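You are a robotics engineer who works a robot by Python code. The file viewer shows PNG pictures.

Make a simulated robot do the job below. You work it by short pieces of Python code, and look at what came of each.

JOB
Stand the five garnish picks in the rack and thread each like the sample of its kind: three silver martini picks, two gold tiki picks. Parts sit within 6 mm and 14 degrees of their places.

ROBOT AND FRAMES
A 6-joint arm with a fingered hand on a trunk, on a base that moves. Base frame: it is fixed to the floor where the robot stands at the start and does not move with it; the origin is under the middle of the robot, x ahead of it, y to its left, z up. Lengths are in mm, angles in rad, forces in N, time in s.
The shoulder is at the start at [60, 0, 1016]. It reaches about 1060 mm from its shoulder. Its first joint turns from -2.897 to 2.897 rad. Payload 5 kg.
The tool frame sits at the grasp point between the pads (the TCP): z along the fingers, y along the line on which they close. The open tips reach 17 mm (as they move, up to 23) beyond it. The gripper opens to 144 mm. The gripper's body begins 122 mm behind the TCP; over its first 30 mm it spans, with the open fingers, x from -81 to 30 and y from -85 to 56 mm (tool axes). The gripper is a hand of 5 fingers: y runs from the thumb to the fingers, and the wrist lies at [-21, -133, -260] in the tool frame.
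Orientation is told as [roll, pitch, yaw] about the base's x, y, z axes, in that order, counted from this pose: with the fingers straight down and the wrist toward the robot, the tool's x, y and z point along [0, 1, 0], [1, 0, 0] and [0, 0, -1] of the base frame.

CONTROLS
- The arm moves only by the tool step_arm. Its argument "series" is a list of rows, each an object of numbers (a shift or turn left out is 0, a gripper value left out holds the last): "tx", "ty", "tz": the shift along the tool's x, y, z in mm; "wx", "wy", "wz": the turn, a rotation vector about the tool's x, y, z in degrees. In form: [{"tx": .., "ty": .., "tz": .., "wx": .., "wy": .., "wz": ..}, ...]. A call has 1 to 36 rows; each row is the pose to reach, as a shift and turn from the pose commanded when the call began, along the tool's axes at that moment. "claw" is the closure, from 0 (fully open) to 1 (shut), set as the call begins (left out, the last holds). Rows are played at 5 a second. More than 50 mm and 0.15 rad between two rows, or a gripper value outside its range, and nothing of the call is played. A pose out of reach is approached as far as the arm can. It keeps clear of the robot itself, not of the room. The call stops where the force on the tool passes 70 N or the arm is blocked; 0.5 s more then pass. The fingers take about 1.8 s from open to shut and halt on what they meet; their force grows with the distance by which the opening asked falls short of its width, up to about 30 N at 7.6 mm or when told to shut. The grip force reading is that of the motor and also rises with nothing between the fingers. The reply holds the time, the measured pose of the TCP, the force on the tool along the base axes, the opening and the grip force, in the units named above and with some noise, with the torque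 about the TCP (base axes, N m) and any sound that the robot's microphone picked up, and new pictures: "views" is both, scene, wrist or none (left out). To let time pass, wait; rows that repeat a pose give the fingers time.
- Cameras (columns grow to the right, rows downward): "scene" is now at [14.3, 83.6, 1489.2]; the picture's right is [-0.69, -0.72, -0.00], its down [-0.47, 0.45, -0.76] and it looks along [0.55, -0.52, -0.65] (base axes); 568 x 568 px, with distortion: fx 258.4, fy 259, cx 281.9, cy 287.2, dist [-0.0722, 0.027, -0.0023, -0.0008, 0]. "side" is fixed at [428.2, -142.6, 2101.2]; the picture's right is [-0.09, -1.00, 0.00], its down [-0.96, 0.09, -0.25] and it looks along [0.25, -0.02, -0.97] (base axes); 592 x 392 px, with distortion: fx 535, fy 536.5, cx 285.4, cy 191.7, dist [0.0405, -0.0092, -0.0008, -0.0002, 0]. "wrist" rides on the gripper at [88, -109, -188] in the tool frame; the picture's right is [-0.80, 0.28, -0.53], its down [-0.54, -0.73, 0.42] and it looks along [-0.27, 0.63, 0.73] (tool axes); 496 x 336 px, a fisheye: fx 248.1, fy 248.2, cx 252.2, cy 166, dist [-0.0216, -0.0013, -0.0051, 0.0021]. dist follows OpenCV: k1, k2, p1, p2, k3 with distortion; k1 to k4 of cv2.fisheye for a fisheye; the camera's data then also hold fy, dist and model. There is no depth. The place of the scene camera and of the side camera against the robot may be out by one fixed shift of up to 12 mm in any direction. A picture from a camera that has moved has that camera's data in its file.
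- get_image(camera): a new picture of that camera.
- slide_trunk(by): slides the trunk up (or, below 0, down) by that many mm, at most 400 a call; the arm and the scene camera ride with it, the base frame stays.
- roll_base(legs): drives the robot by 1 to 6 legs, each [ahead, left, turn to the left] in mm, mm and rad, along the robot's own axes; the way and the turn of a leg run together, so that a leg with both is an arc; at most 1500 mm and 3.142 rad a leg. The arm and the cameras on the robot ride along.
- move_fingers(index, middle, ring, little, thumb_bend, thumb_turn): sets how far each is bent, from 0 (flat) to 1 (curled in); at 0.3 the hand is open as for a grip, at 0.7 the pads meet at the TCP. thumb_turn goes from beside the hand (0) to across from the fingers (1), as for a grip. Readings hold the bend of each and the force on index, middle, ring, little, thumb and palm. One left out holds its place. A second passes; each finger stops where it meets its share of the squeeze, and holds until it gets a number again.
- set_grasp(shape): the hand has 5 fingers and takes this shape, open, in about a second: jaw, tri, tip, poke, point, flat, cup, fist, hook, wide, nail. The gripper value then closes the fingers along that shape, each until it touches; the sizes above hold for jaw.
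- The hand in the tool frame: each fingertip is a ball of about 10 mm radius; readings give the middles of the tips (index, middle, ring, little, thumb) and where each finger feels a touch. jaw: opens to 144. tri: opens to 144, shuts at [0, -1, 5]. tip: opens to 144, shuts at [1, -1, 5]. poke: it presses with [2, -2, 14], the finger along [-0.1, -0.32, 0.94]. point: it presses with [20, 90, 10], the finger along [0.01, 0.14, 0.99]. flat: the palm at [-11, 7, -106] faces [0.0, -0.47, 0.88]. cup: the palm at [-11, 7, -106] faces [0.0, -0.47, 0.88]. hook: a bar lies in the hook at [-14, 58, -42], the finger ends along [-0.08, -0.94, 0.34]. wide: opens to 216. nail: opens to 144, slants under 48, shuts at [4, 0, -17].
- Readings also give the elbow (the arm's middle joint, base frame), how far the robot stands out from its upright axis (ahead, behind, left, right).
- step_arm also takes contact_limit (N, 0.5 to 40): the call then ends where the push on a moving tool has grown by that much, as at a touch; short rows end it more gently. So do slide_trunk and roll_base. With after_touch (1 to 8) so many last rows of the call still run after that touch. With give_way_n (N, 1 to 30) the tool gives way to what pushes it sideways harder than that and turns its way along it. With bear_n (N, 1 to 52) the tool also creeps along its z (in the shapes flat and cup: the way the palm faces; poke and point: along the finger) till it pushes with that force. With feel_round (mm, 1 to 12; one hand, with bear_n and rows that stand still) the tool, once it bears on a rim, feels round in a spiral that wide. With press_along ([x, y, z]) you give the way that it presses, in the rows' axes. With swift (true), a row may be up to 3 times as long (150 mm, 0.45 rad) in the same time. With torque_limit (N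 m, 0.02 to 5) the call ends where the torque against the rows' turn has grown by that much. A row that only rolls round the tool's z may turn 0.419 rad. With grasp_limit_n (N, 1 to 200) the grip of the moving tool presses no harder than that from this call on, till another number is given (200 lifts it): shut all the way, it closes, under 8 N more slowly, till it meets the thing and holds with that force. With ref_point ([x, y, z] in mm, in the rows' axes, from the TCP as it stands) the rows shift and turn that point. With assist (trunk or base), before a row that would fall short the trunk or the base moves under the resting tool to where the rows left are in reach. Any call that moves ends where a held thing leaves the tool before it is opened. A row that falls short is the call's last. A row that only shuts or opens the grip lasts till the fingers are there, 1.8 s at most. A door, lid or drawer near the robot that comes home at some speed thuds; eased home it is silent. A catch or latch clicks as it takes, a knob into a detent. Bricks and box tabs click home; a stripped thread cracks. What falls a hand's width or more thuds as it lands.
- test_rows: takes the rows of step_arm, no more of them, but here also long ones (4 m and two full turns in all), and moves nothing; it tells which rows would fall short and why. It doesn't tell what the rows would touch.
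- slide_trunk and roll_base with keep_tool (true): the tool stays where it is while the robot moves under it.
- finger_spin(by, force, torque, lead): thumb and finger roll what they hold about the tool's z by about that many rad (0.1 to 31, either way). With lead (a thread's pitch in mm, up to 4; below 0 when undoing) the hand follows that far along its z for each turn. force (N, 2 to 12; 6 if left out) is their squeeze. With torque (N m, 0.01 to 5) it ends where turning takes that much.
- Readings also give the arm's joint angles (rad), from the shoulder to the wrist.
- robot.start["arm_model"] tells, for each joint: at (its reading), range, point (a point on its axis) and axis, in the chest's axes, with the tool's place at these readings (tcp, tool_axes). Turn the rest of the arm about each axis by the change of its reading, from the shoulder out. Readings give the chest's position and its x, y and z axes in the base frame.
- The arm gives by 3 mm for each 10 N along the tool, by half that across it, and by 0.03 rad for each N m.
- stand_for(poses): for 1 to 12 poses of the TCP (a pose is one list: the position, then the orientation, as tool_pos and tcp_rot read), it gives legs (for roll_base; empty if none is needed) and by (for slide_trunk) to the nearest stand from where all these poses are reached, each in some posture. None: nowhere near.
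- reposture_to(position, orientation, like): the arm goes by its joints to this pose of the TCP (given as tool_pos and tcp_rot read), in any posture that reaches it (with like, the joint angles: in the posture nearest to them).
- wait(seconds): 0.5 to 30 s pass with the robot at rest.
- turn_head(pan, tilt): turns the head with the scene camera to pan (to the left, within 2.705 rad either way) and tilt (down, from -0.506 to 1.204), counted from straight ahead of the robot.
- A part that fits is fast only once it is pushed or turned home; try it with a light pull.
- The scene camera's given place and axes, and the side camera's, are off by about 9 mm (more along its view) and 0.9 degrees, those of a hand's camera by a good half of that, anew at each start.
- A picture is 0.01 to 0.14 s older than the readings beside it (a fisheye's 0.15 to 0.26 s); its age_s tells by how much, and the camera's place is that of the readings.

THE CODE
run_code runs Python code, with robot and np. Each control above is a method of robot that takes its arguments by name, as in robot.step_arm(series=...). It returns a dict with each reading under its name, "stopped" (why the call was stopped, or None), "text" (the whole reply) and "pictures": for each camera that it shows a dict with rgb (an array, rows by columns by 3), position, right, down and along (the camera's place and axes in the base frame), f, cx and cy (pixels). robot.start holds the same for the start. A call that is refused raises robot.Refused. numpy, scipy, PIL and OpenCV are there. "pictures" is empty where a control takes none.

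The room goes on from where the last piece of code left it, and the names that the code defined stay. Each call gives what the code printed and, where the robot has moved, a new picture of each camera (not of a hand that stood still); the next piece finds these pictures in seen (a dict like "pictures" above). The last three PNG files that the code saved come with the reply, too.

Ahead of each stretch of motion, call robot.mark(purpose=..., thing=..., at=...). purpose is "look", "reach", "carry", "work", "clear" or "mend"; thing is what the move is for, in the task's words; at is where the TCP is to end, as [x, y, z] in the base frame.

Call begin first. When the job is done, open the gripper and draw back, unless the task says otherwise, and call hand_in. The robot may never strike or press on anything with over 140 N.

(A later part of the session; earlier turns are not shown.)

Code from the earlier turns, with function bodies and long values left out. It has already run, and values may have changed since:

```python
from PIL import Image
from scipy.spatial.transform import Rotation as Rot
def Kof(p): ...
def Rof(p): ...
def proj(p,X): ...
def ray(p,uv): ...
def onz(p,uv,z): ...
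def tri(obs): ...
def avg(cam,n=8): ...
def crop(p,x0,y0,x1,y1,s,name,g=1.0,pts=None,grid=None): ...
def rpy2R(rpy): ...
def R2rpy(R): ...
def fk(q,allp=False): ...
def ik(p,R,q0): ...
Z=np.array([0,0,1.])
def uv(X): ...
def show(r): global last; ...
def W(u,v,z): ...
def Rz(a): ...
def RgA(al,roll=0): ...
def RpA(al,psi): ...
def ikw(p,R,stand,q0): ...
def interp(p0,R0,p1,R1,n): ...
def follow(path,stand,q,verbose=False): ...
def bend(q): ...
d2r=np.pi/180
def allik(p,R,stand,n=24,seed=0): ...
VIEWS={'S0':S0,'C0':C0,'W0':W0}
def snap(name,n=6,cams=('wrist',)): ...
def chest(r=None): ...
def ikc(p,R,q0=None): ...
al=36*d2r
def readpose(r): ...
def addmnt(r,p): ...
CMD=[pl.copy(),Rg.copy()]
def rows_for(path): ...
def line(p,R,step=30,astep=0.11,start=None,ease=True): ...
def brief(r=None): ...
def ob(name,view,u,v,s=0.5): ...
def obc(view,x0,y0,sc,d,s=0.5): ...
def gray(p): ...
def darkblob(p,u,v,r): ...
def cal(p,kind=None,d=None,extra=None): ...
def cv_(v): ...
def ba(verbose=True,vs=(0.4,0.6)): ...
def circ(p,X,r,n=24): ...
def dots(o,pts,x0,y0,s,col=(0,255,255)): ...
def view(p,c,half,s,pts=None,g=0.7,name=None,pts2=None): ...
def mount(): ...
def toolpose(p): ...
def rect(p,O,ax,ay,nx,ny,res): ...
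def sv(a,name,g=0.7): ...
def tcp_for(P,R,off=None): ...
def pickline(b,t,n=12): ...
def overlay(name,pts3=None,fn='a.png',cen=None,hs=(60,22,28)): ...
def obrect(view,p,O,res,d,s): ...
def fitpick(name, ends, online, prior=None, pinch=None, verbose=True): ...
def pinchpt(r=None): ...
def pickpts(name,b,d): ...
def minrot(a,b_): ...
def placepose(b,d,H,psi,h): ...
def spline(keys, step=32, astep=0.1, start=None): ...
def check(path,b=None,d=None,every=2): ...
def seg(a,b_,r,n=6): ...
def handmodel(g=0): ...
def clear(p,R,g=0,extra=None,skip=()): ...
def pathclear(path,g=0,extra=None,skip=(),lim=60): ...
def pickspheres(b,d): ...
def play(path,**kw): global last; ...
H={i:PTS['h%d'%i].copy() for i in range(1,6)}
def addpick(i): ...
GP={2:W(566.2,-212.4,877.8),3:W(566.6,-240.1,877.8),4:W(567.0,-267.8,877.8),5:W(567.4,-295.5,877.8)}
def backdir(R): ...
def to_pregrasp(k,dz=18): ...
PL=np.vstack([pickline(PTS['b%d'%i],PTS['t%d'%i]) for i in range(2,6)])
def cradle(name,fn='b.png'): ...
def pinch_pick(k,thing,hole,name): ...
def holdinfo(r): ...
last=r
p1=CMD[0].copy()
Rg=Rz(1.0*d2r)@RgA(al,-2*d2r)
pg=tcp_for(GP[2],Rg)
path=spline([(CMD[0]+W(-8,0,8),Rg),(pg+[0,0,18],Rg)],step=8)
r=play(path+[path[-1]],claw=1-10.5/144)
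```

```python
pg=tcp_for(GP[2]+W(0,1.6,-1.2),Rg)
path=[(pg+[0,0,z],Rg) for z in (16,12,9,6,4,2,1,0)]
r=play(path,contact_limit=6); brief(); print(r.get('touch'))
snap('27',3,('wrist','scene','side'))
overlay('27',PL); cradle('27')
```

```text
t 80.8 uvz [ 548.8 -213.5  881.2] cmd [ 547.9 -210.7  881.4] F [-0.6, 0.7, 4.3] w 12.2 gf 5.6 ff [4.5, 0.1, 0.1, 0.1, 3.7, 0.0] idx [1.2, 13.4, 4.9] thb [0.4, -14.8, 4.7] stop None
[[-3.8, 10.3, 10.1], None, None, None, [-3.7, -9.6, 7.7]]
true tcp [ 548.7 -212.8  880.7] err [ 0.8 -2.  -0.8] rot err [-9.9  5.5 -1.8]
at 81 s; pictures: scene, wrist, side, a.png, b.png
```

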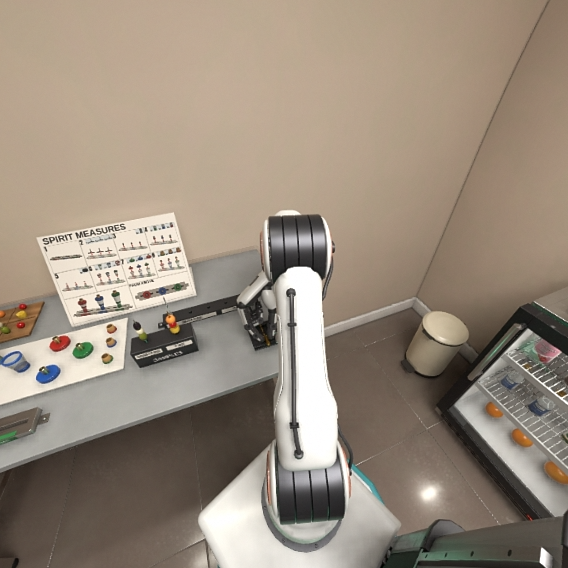

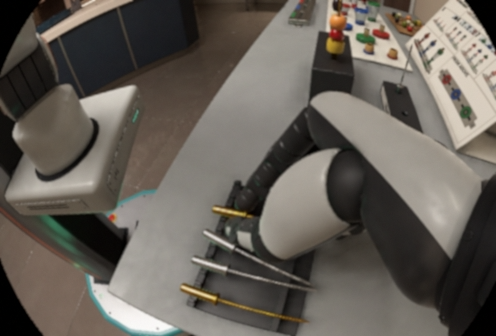

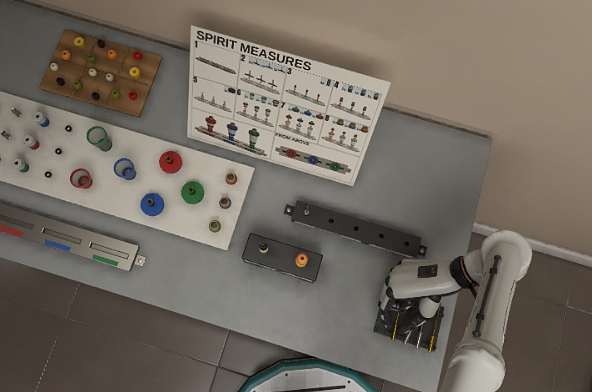

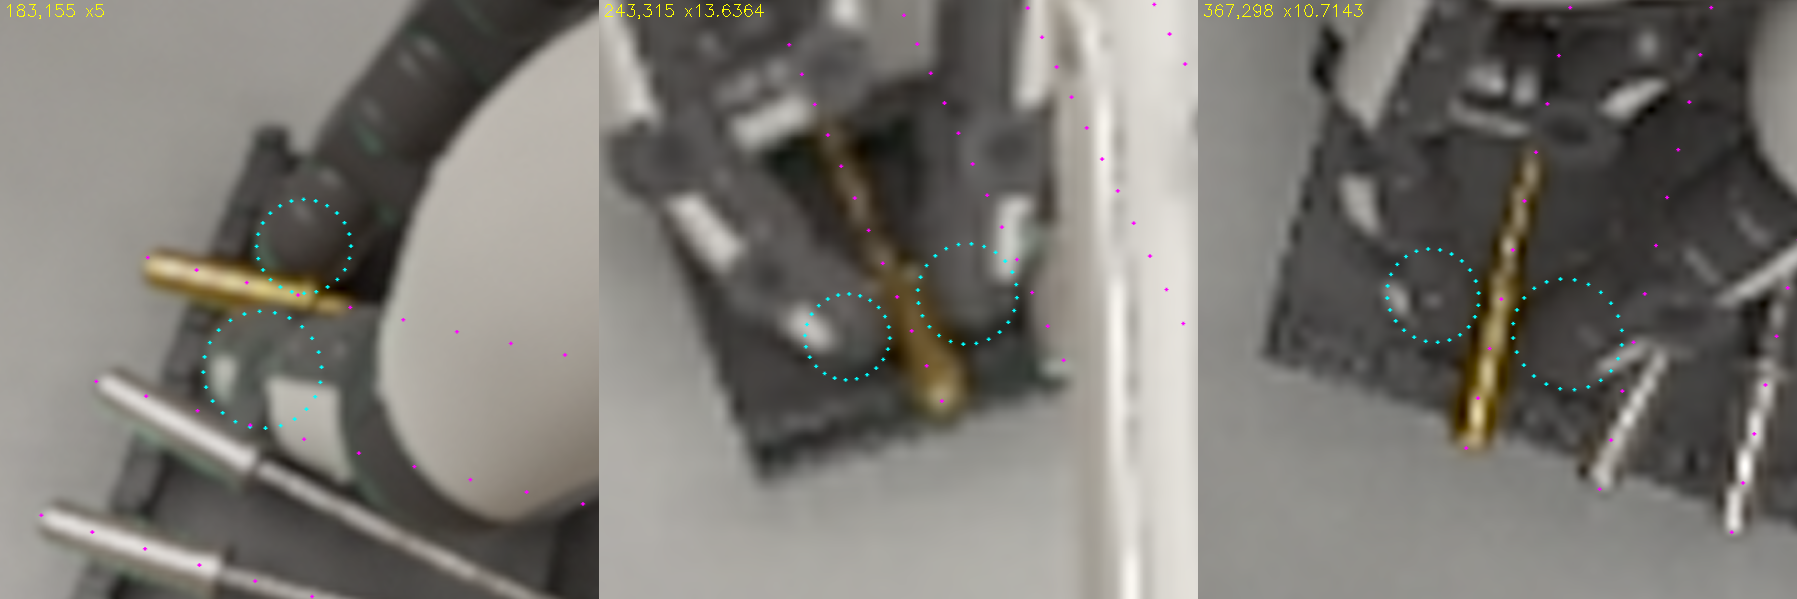

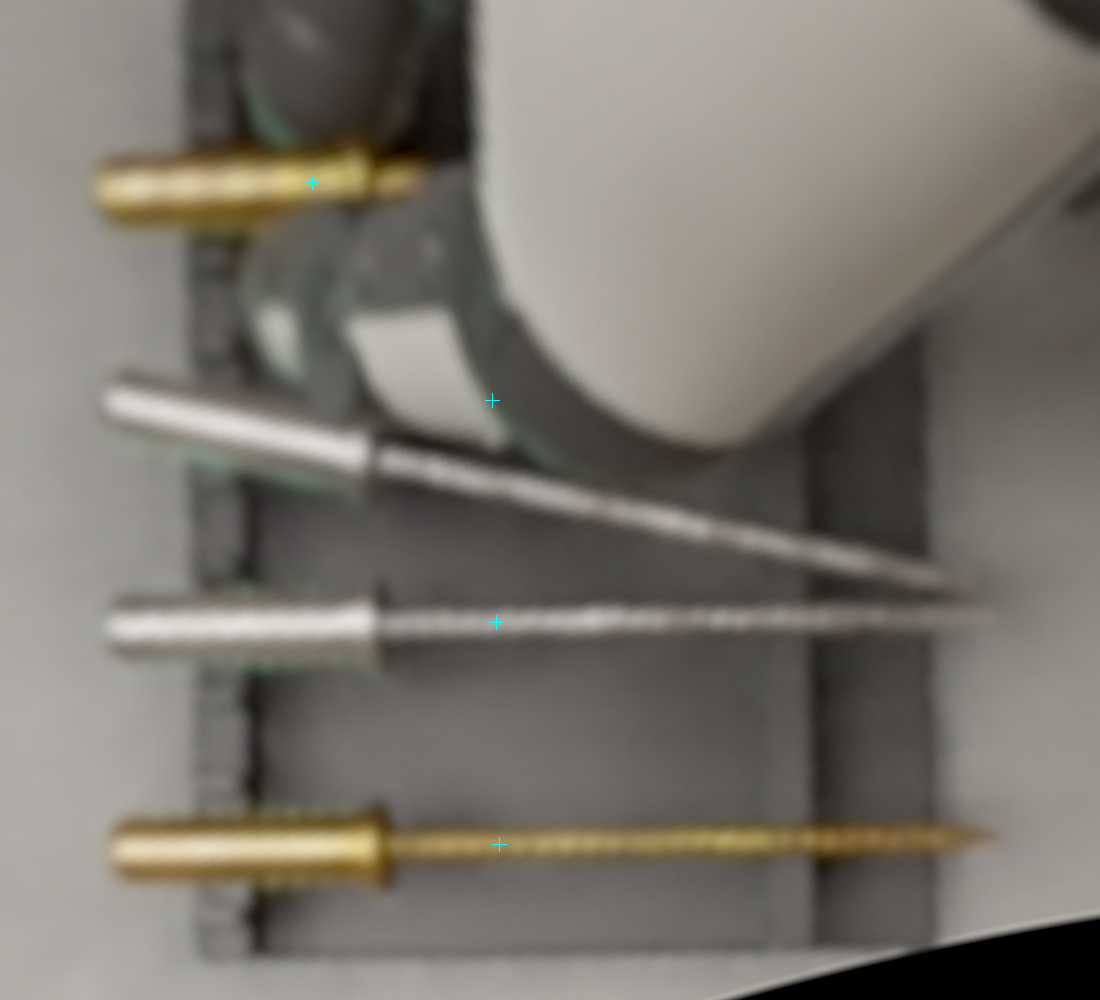

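```python
r=play([tuple(CMD)]*3,claw=1-5.0/144,grasp_limit_n=8); brief(); holdinfo(r)
robot.mark(purpose='carry',thing='first gold tiki pick',at=(H[4]+[0,0,30]).round(1).tolist())
p1=CMD[0].copy()
r=play([(p1+[0,0,z],Rg) for z in (4,10,16)]); brief(); sep,off=holdinfo(r)
snap('28',3,('wrist','scene','side'))
overlay('28',None,hs=(60,25,30))
```

```text
t 81.6 uvz [ 548.9 -213.7  880.7] cmd [ 547.9 -210.7  881.4] F [-0.1, -1.7, 2.3] w 11.3 gf 8.3 ff [4.7, 0.0, 0.1, 0.0, 7.3, 0.0] idx [2.2, 11.8, 5.0] thb [1.3, -13.5, 2.8] stop None
sep 25.4 touch [[0.6, 5.4, 3.9], [-1.9, -7.8, 7.0]] below by 2.7
t 82.7 uvz [ 547.1 -212.6  896.1] cmd [ 547.9 -210.7  897.4] F [0.0, -0.1, -1.1] w 9.3 gf 3.8 ff [2.3, 0.0, 0.1, 0.0, 2.2, 0.0] idx [2.2, 13.0, 4.8] thb [-0.4, -13.5, 4.0] stop None
sep 26.6 touch [[-0.2, 5.9, 3.9], [-0.7, -4.1, 4.1]] below by 0.5
true tcp [ 548.  -212.8  896.7] err [ 0.2 -2.1 -0.8] rot err [-12.7   4.8  -2.7]
at 83 s; pictures: scene, wrist, side, a.png
```

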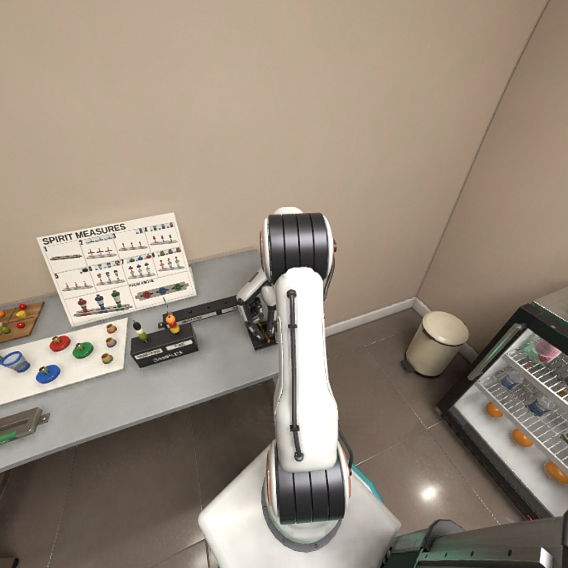

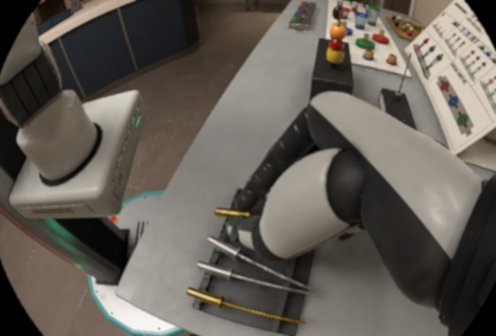

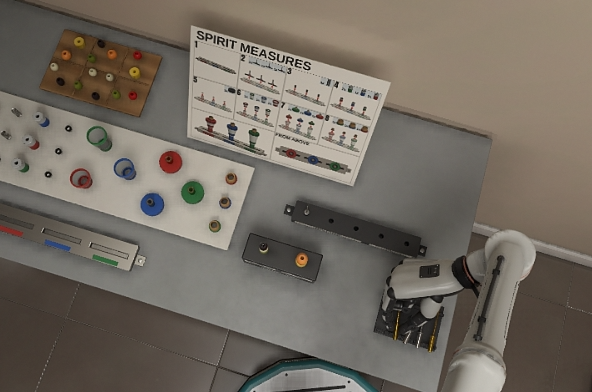

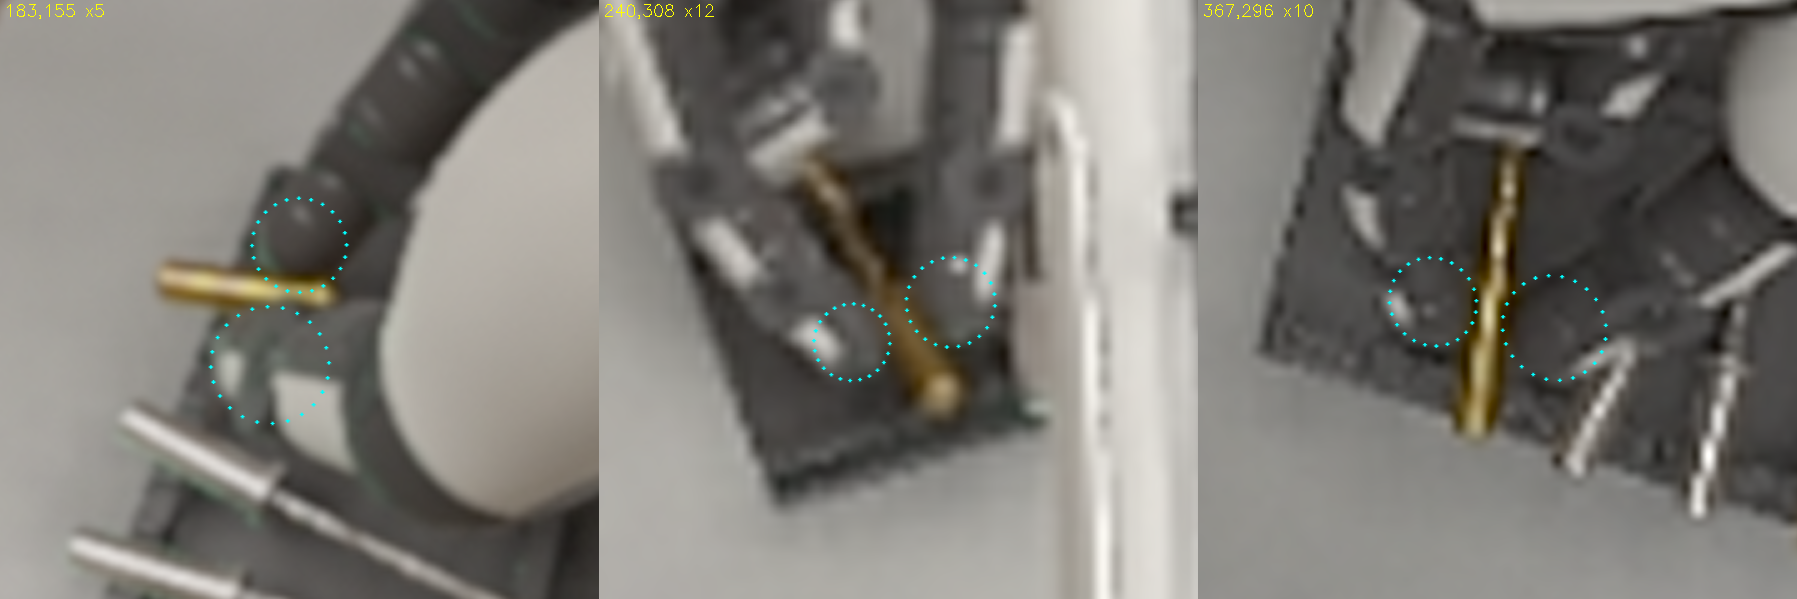

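```python
PRI=(np.array([23,0,21.]),np.array([-0.809,0,-0.588]))
b,d=fitpick('28',[('W',0,214.4,211.0,0.5),('W',33.5,248,214,0.8),('C',0,268.5,340.9,0.5),('S',0,394.7,339.5,0.7)],[('S',398.4,312.0,0.3),('C',258.4,323.0,0.3),('W',230,212.4,0.4)],prior=PRI,pinch=(pinchpt(),1.5,1))
pe,Re=placepose(b,d,H[4],32,12)
it=interp(CMD[0],CMD[1],pe,Re,10)
path=spline([(CMD[0]+[0,0,40],it[0][1]),(W(650,-170,965),it[6][1]),(pe+W(-8,-5,20),Re),(pe,Re)],step=30,astep=0.11)
check(path,b,d,3); o=pathclear(path[1:],3,pickspheres(b,d)); pathclear([(pe-[0,0,24],Re)],10)
```

```text
butt [21.7  -1.96 19.48] dir [-0.76  0.11 -0.65] res [ 0.2 -0.3 -0.2  0.4 -0.1  0.4 -0.4 -0.1  0.1  0.3 -0.4 -1.3 -0. ] sd [0.6 0.6 1.  3.8 1.4]
0 tcp [ 548. -211.  905.] butt [ 519. -213.  902.] cam [ 585. -313. 1113.] wrist [ 716. -334. 1111.] [ 0.7   0.55  1.59 -1.96 -2.14  2.12]
3 tcp [ 552. -209.  946.] butt [ 526. -213.  935.] cam [ 545. -330. 1147.] wrist [ 673. -344. 1176.] [ 0.74  0.37  1.68 -1.93 -2.09  1.87]
6 tcp [ 583. -197.  959.] butt [ 560. -202.  940.] cam [ 532. -341. 1137.] wrist [ 649. -350. 1199.] [ 0.76  0.29  1.73 -1.89 -1.97  1.55]
9 tcp [ 626. -180.  964.] butt [ 610. -183.  940.] cam [ 542. -346. 1107.] wrist [ 638. -355. 1198.] [ 0.78  0.27  1.76 -1.81 -1.87  1.22]
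12 tcp [ 671. -160.  964.] butt [ 663. -162.  936.] cam [ 565. -348. 1057.] wrist [ 631. -363. 1171.] [ 0.8   0.29  1.81 -1.68 -1.78  0.83]
15 tcp [ 720. -136.  951.] butt [ 720. -134.  921.] cam [ 610. -338.  994.] wrist [ 644. -362. 1121.] [ 0.79  0.39  1.81 -1.52 -1.73  0.46]
17 tcp [ 730. -129.  929.] butt [ 730. -128.  900.] cam [ 620. -331.  973.] wrist [ 654. -355. 1099.] [ 0.77  0.44  1.8  -1.53 -1.69  0.41]
rows 18 ik worst 0.0 margin [2.06 1.51 0.74 0.9  0.71 0.88]
clearance {'rack': (12, 16), 'table': (34, 16)}
clearance {'rack': (-1, 0), 'table': (21, 0)}
at 83 s; pictures: none, as the robot has not moved
```

```python
r=play(path+[path[-1]]); brief(); holdinfo(r)
snap('29',5,('wrist','scene','side')); addmnt(last,VIEWS['W29'])
def holeview(name,k,b,d):
    pw=cal(VIEWS['W'+name]); pc=cal(VIEWS['C'+name]); PP=pickpts(name,b,d); tp,tR=toolpose(VIEWS['W'+name])
    print('true tcp err',uv(tp-CMD[0])[0].round(1),'butt-hole',uv(PP[0]-H[k])[0].round(1),'tilt',np.degrees(uv(tR@d)[0][:2]).round(1))
    ax=H[k]+np.outer(np.arange(0,110,10),Z)
    a=view(pw,proj(pw,H[k]+[0,0,22])[0],36,12,pts=proj(pw,ax),pts2=proj(pw,PP),g=0.55)
    c=view(pc,proj(pc,H[k]+[0,0,35])[0],18,24,pts=proj(pc,ax),pts2=proj(pc,PP),g=0.6)
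    Image.fromarray(np.hstack([a,c])).save('a.png')
holeview('29',4,b,d)
```

```text
t 86.9 uvz [ 730.3 -129.9  925.1] cmd [ 730.2 -129.3  929.2] F [0.1, 0.4, -0.2] w 7.1 gf 3.8 ff [2.5, 0.1, 0.1, 0.0, 2.5, 0.1] idx [1.6, 12.4, 5.0] thb [0.9, -13.9, 4.2] stop None
sep 26.3 touch [[-0.5, 4.2, 4.6], [-1.3, -4.0, 3.6]] below by 0.9
true tcp err [ 2.5 -0.8 -4.1] butt-hole [ 2.4 -1.   7.9] tilt [0.2 0.3]
at 87 s; pictures: scene, wrist, side, a.png
```

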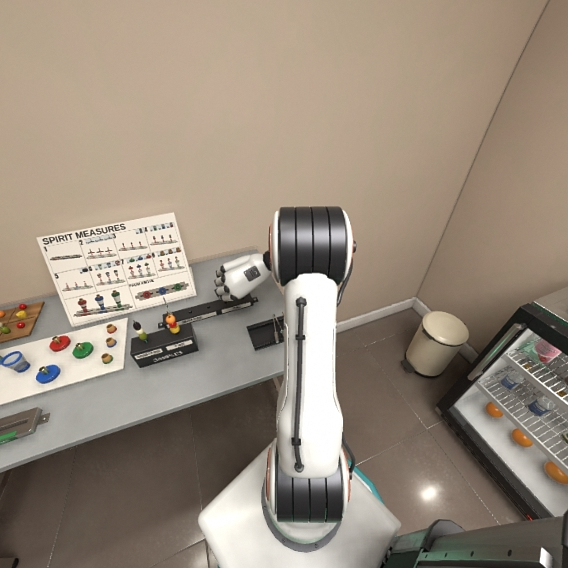

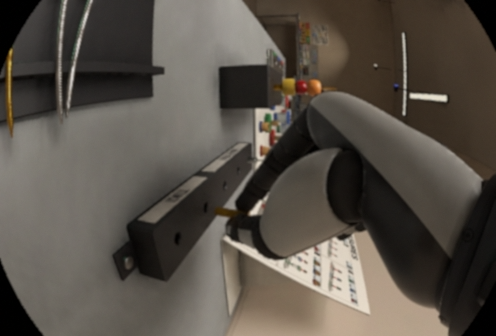

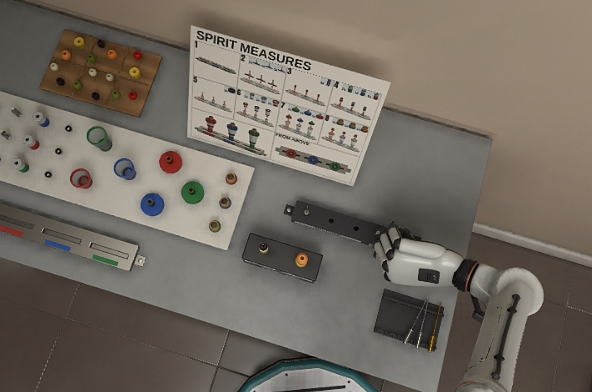

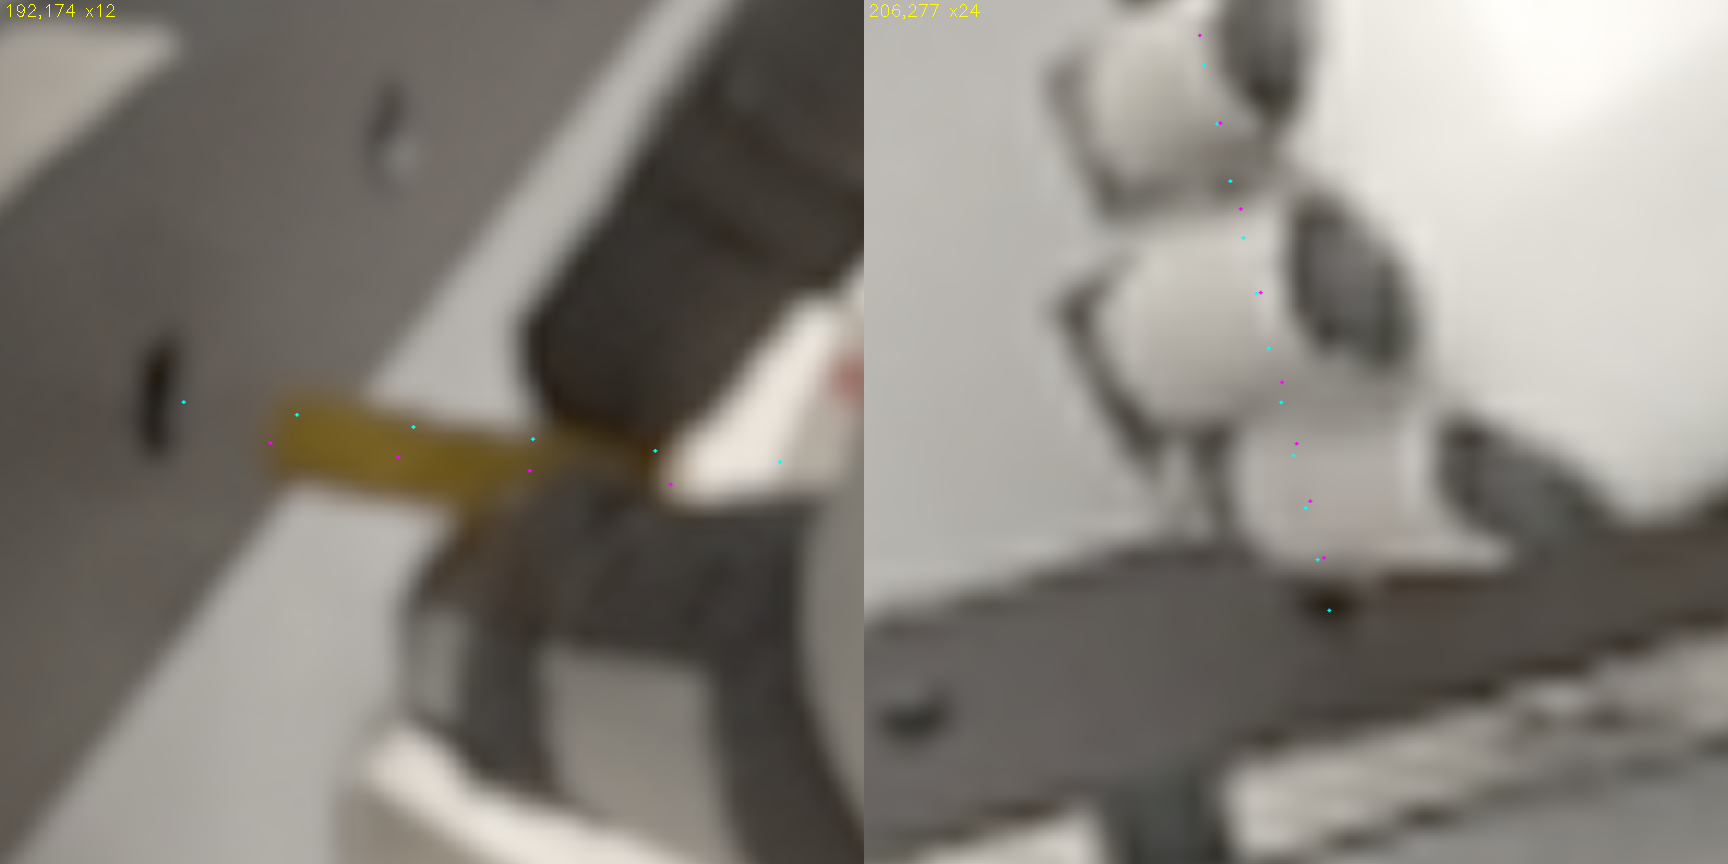

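```python
pa=CMD[0]+W(-2.4,1.0,-4.5)
r=play(line(pa,CMD[1],step=3)+[(pa,CMD[1])]); brief()
snap('30',5,('wrist','scene'))
holeview('30',4,b,d)
```

```text
t 87.9 uvz [ 728.8 -129.3  921.9] cmd [ 727.8 -128.3  924.7] F [0.5, 0.0, 0.1] w 7.3 gf 4.0 ff [2.6, 0.0, 0.0, 0.1, 2.4, 0.0] idx [1.6, 12.4, 5.0] thb [0.9, -13.9, 4.2] stop None
true tcp err [ 1.  -1.5 -2.2] butt-hole [-1.5 -0.7  5.3] tilt [0.1 0.4]
at 88 s; pictures: scene, wrist, side, a.png
```

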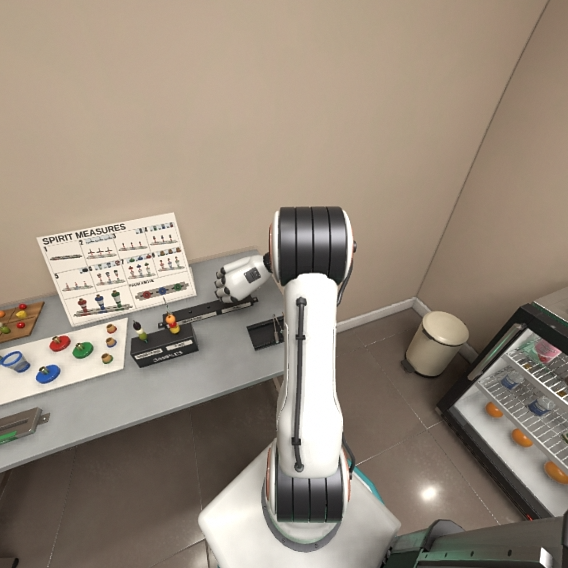

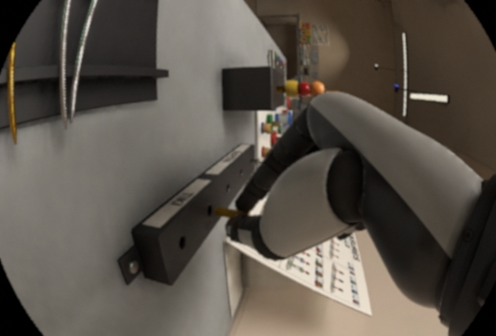

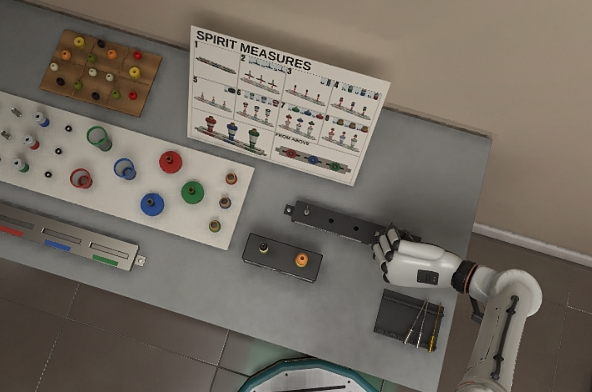

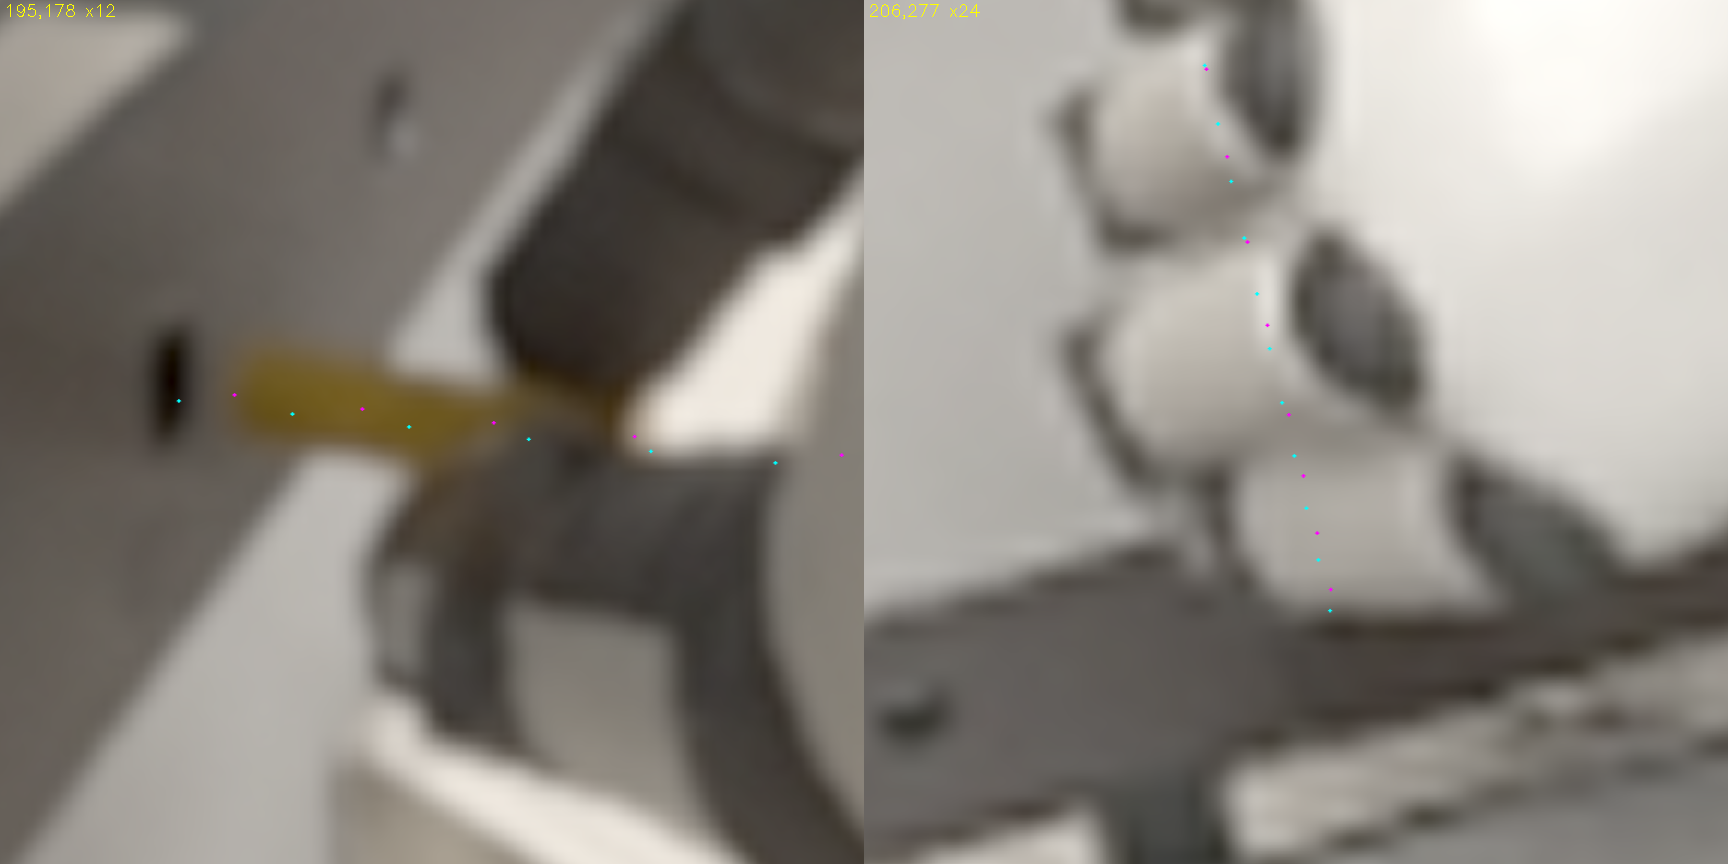

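```python
pa=CMD[0]+W(0.4,0.7,0)
r=play([(pa-[0,0,z],CMD[1]) for z in (2,4,6,8,10,12,14,16,17.5)],contact_limit=2.0); brief(); holdinfo(r)
snap('31',4,('wrist','scene'))
holeview('31',4,b,d)
```

```text
t 90.0 uvz [ 728.3 -129.1  904.3] cmd [ 728.2 -127.6  907.2] F [0.1, -0.3, 0.4] w 7.4 gf 3.4 ff [2.4, 0.1, 0.1, 0.0, 2.6, 0.0] idx [1.6, 12.4, 5.0] thb [0.5, -13.5, 4.8] stop None
sep 25.9 touch [[-0.6, 5.8, 3.8], [-0.5, -4.3, 4.9]] below by 0.5
true tcp err [ 0.6 -0.8 -2.2] butt-hole [ -1.5   0.7 -12.2] tilt [0.2 0.3]
at 90 s; pictures: scene, wrist, side, a.png
```

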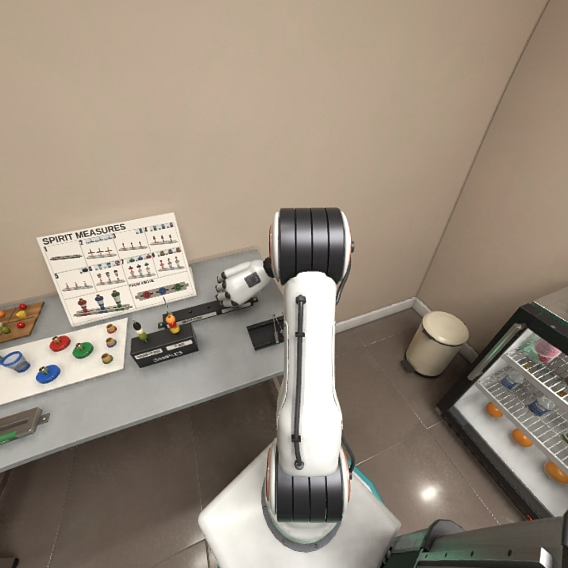

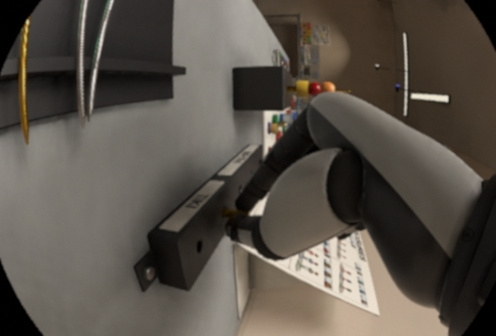

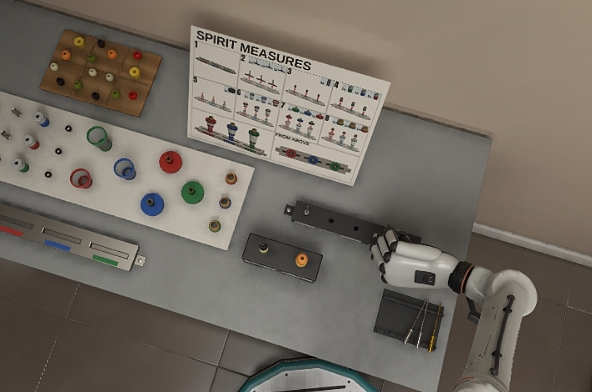

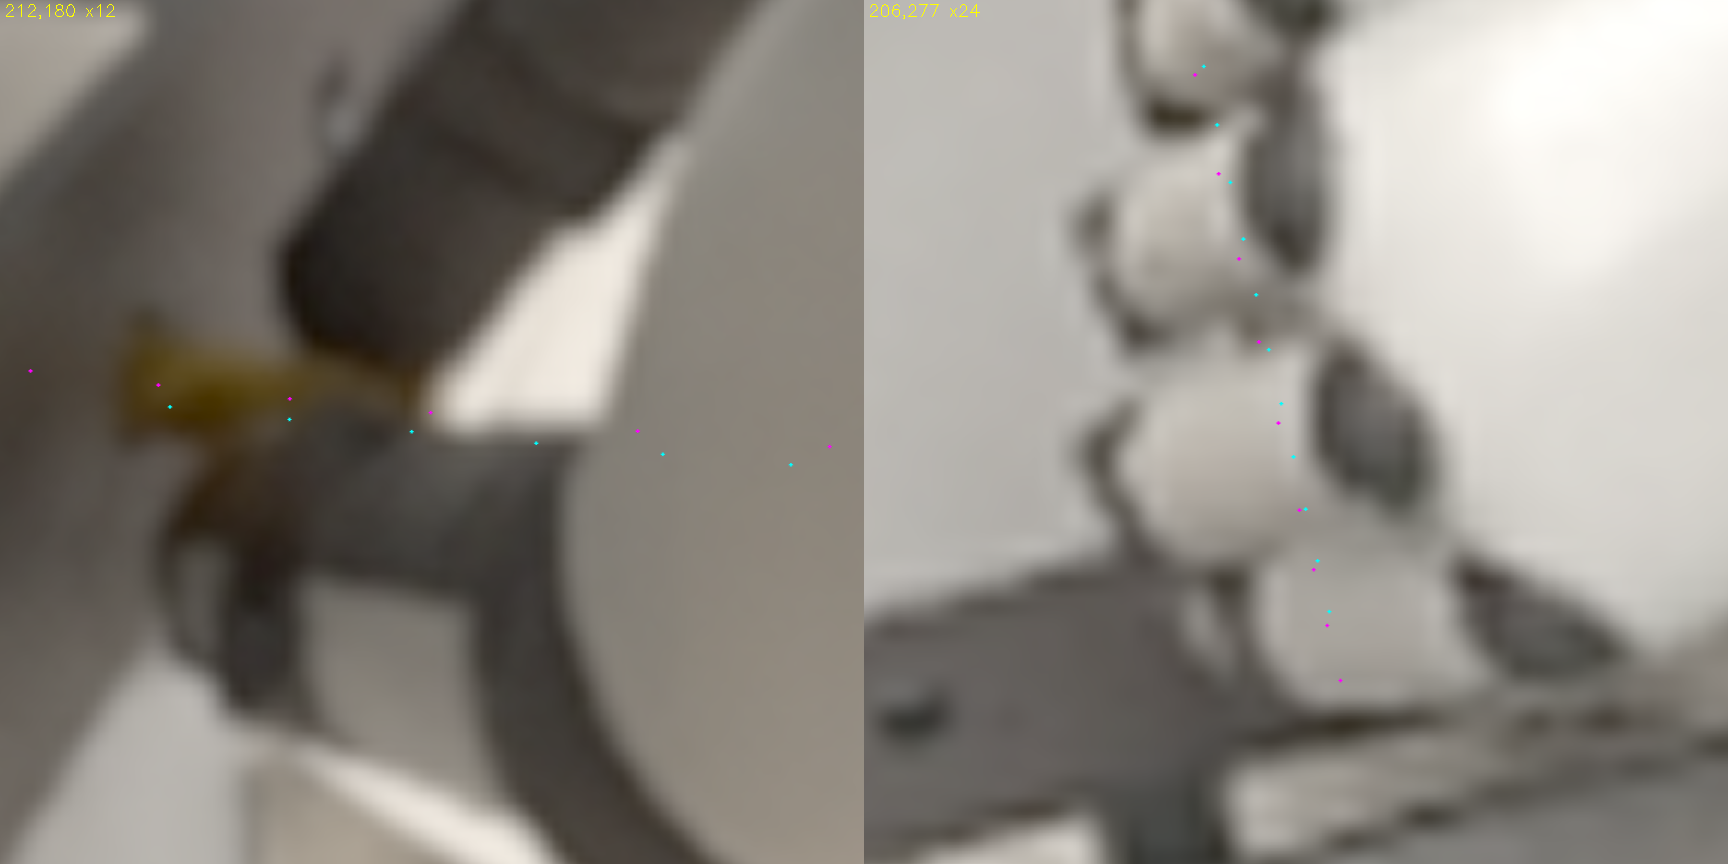

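```python
addpick(4)
def rebase(name,w=0.5):
    tp,tR=toolpose(VIEWS['W'+name]); rp,rR=readpose(last); 
    Rm=Rot.from_matrix([tR,rR]).mean().as_matrix()
    CMD[0]=CMD[0]+w*((tp+rp)/2-CMD[0]); CMD[1]=Rot.from_rotvec(w*Rot.from_matrix(Rm@CMD[1].T).as_rotvec()).as_matrix()@CMD[1]
rebase('31',0.5)
Rg=Rz(2.5*d2r)@RgA(al,-2*d2r)
GP[3]=W(545.0,-239.5,879.0)
def to_pregrasp(k,dz=18):
    p0,R0=CMD; pg=tcp_for(GP[k]+[0,0,dz],Rg)
    k0=(p0+backdir(R0)*12+[0,0,10],R0); k1=(p0+backdir(R0)*42+[0,0,24],R0)
    it=interp(k1[0],R0,pg,Rg,10)
    k2=(it[4][0]*[1,1,0]+[0,0,955],it[3][1])
    return [k0,k1,k2,(pg+[0,0,30],Rg),(pg,Rg)]
keys=to_pregrasp(3); path=spline(keys,step=30,astep=0.11); check(path); o=pathclear(path[3:],5)
if min(o[k][0] for k in o if k.startswith(('pick','tiki','mart')))>8:
    robot.mark(purpose='clear',thing='first gold tiki pick',at=keys[1][0].round(1).tolist())
    r=play([tuple(CMD)]*2+path[:2],claw=1-18/144,grasp_limit_n=200); brief()
    robot.mark(purpose='reach',thing='second silver martini pick',at=tcp_for(GP[3],Rg).round(1).tolist())
    r=play(path[2:]+[path[-1]],claw=1-11.5/144); brief()
    snap('32',4,('wrist','scene','side'))
    overlay('32',None); cradle('32')
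```

```text
rows 20 ik worst 0.0 margin [2.   1.46 0.67 0.89 0.56 0.79]
clearance {'pick4': (50, 0), 'rack': (36, 0), 'table': (19, 16)}
t 92.3 uvz [ 708.6 -142.7  920.4] cmd [ 709.9 -142.3  922.1] F [0.5, -0.1, 0.1] w 17.6 gf 0.1 ff [0.1, 0.0, 0.0, 0.1, 0.1, 0.0] idx [0.7, 18.7, 5.9] thb [0.2, -19.6, 3.6] stop None
t 96.4 uvz [ 548.2 -238.9  899.7] cmd [ 548.8 -238.9  900.6] F [-0.3, -0.2, -0.8] w 9.4 gf 0.1 ff [0.0, 0.1, 0.0, 0.0, 0.1, 0.0] idx [1.7, 15.7, 5.9] thb [-0.2, -17.1, 3.8] stop None
true tcp [ 548.2 -239.4  899. ] err [-0.6 -0.5 -1.6] rot err [-2.4 -0.1  0.8]
at 96 s; pictures: scene, wrist, side, a.png, b.png
```

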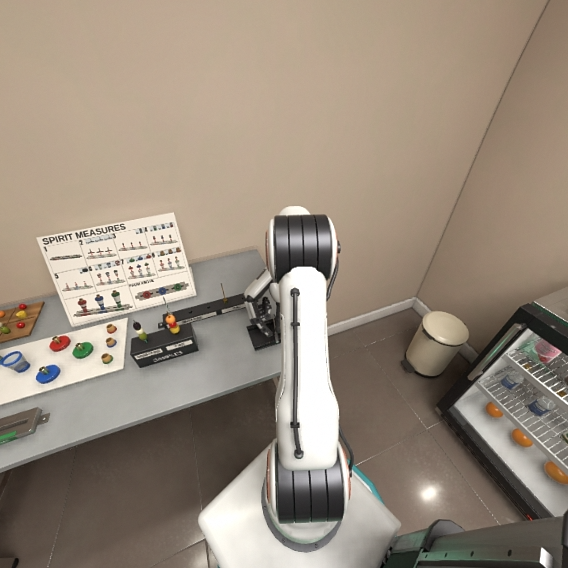

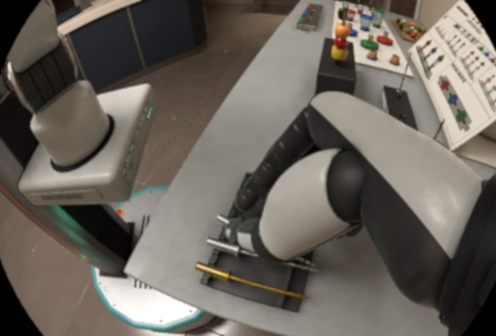

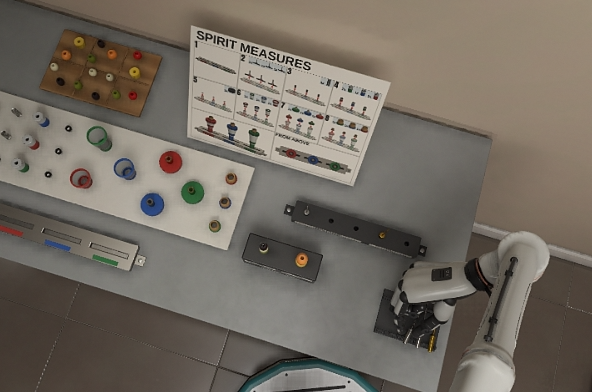

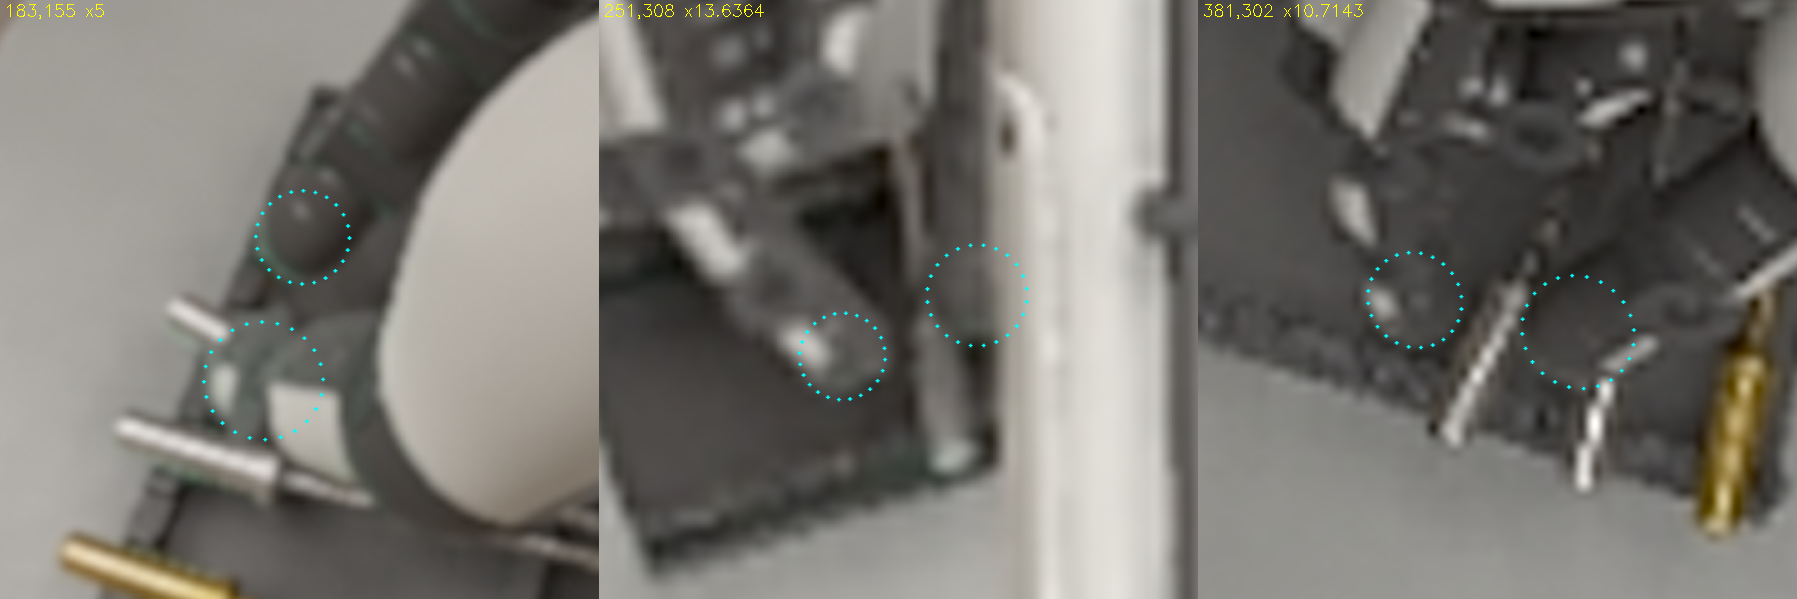

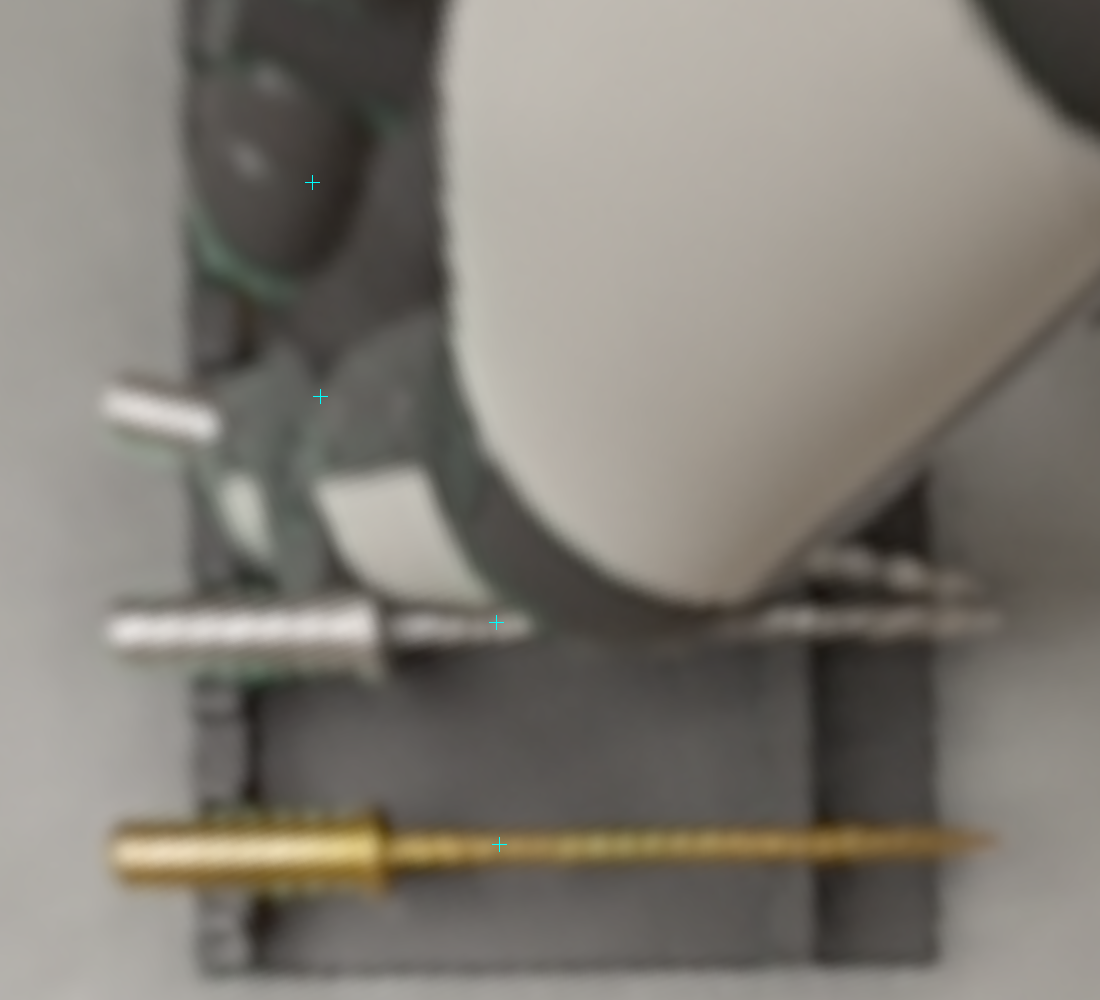

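```python
pa=CMD[0].copy()
path=[(pa+W(0.3,dv,dz),Rg) for dv,dz in ((0.7,-3.5),(1.5,-7),(2.5,-9.5),(3.5,-12),(4.3,-14.5),(4.8,-16.5),(5,-18),(5,-18.8))]
r=play(path,contact_limit=6); brief(); print(r.get('touch'))
snap('33',3,('wrist','scene','side'))
overlay('33',None); cradle('33')
```

```text
STOPPED: stopped in row 8: the force on the tool changed by as much as was asked; the commanded pose now lies on the row's line, as far along as the tool got
t 98.9 uvz [ 548.8 -234.3  882.1] cmd [ 549.1 -234.   883. ] F [0.7, -0.4, 0.4] w 12.4 gf 0.1 ff [0.0, 0.1, 0.0, 0.0, 0.0, 0.0] idx [0.7, 15.6, 4.9] thb [-0.2, -17.1, 3.8] stop stopped in row 8: the force on the tool changed by as much as was asked; the commanded pose now lies on the row's line, as far along as the tool got
None
true tcp [ 548.6 -234.1  881.1] err [-0.5 -0.2 -1.9] rot err [-4.2  0.3  1.9]
at 99 s; pictures: scene, wrist, side, a.png, b.png
```

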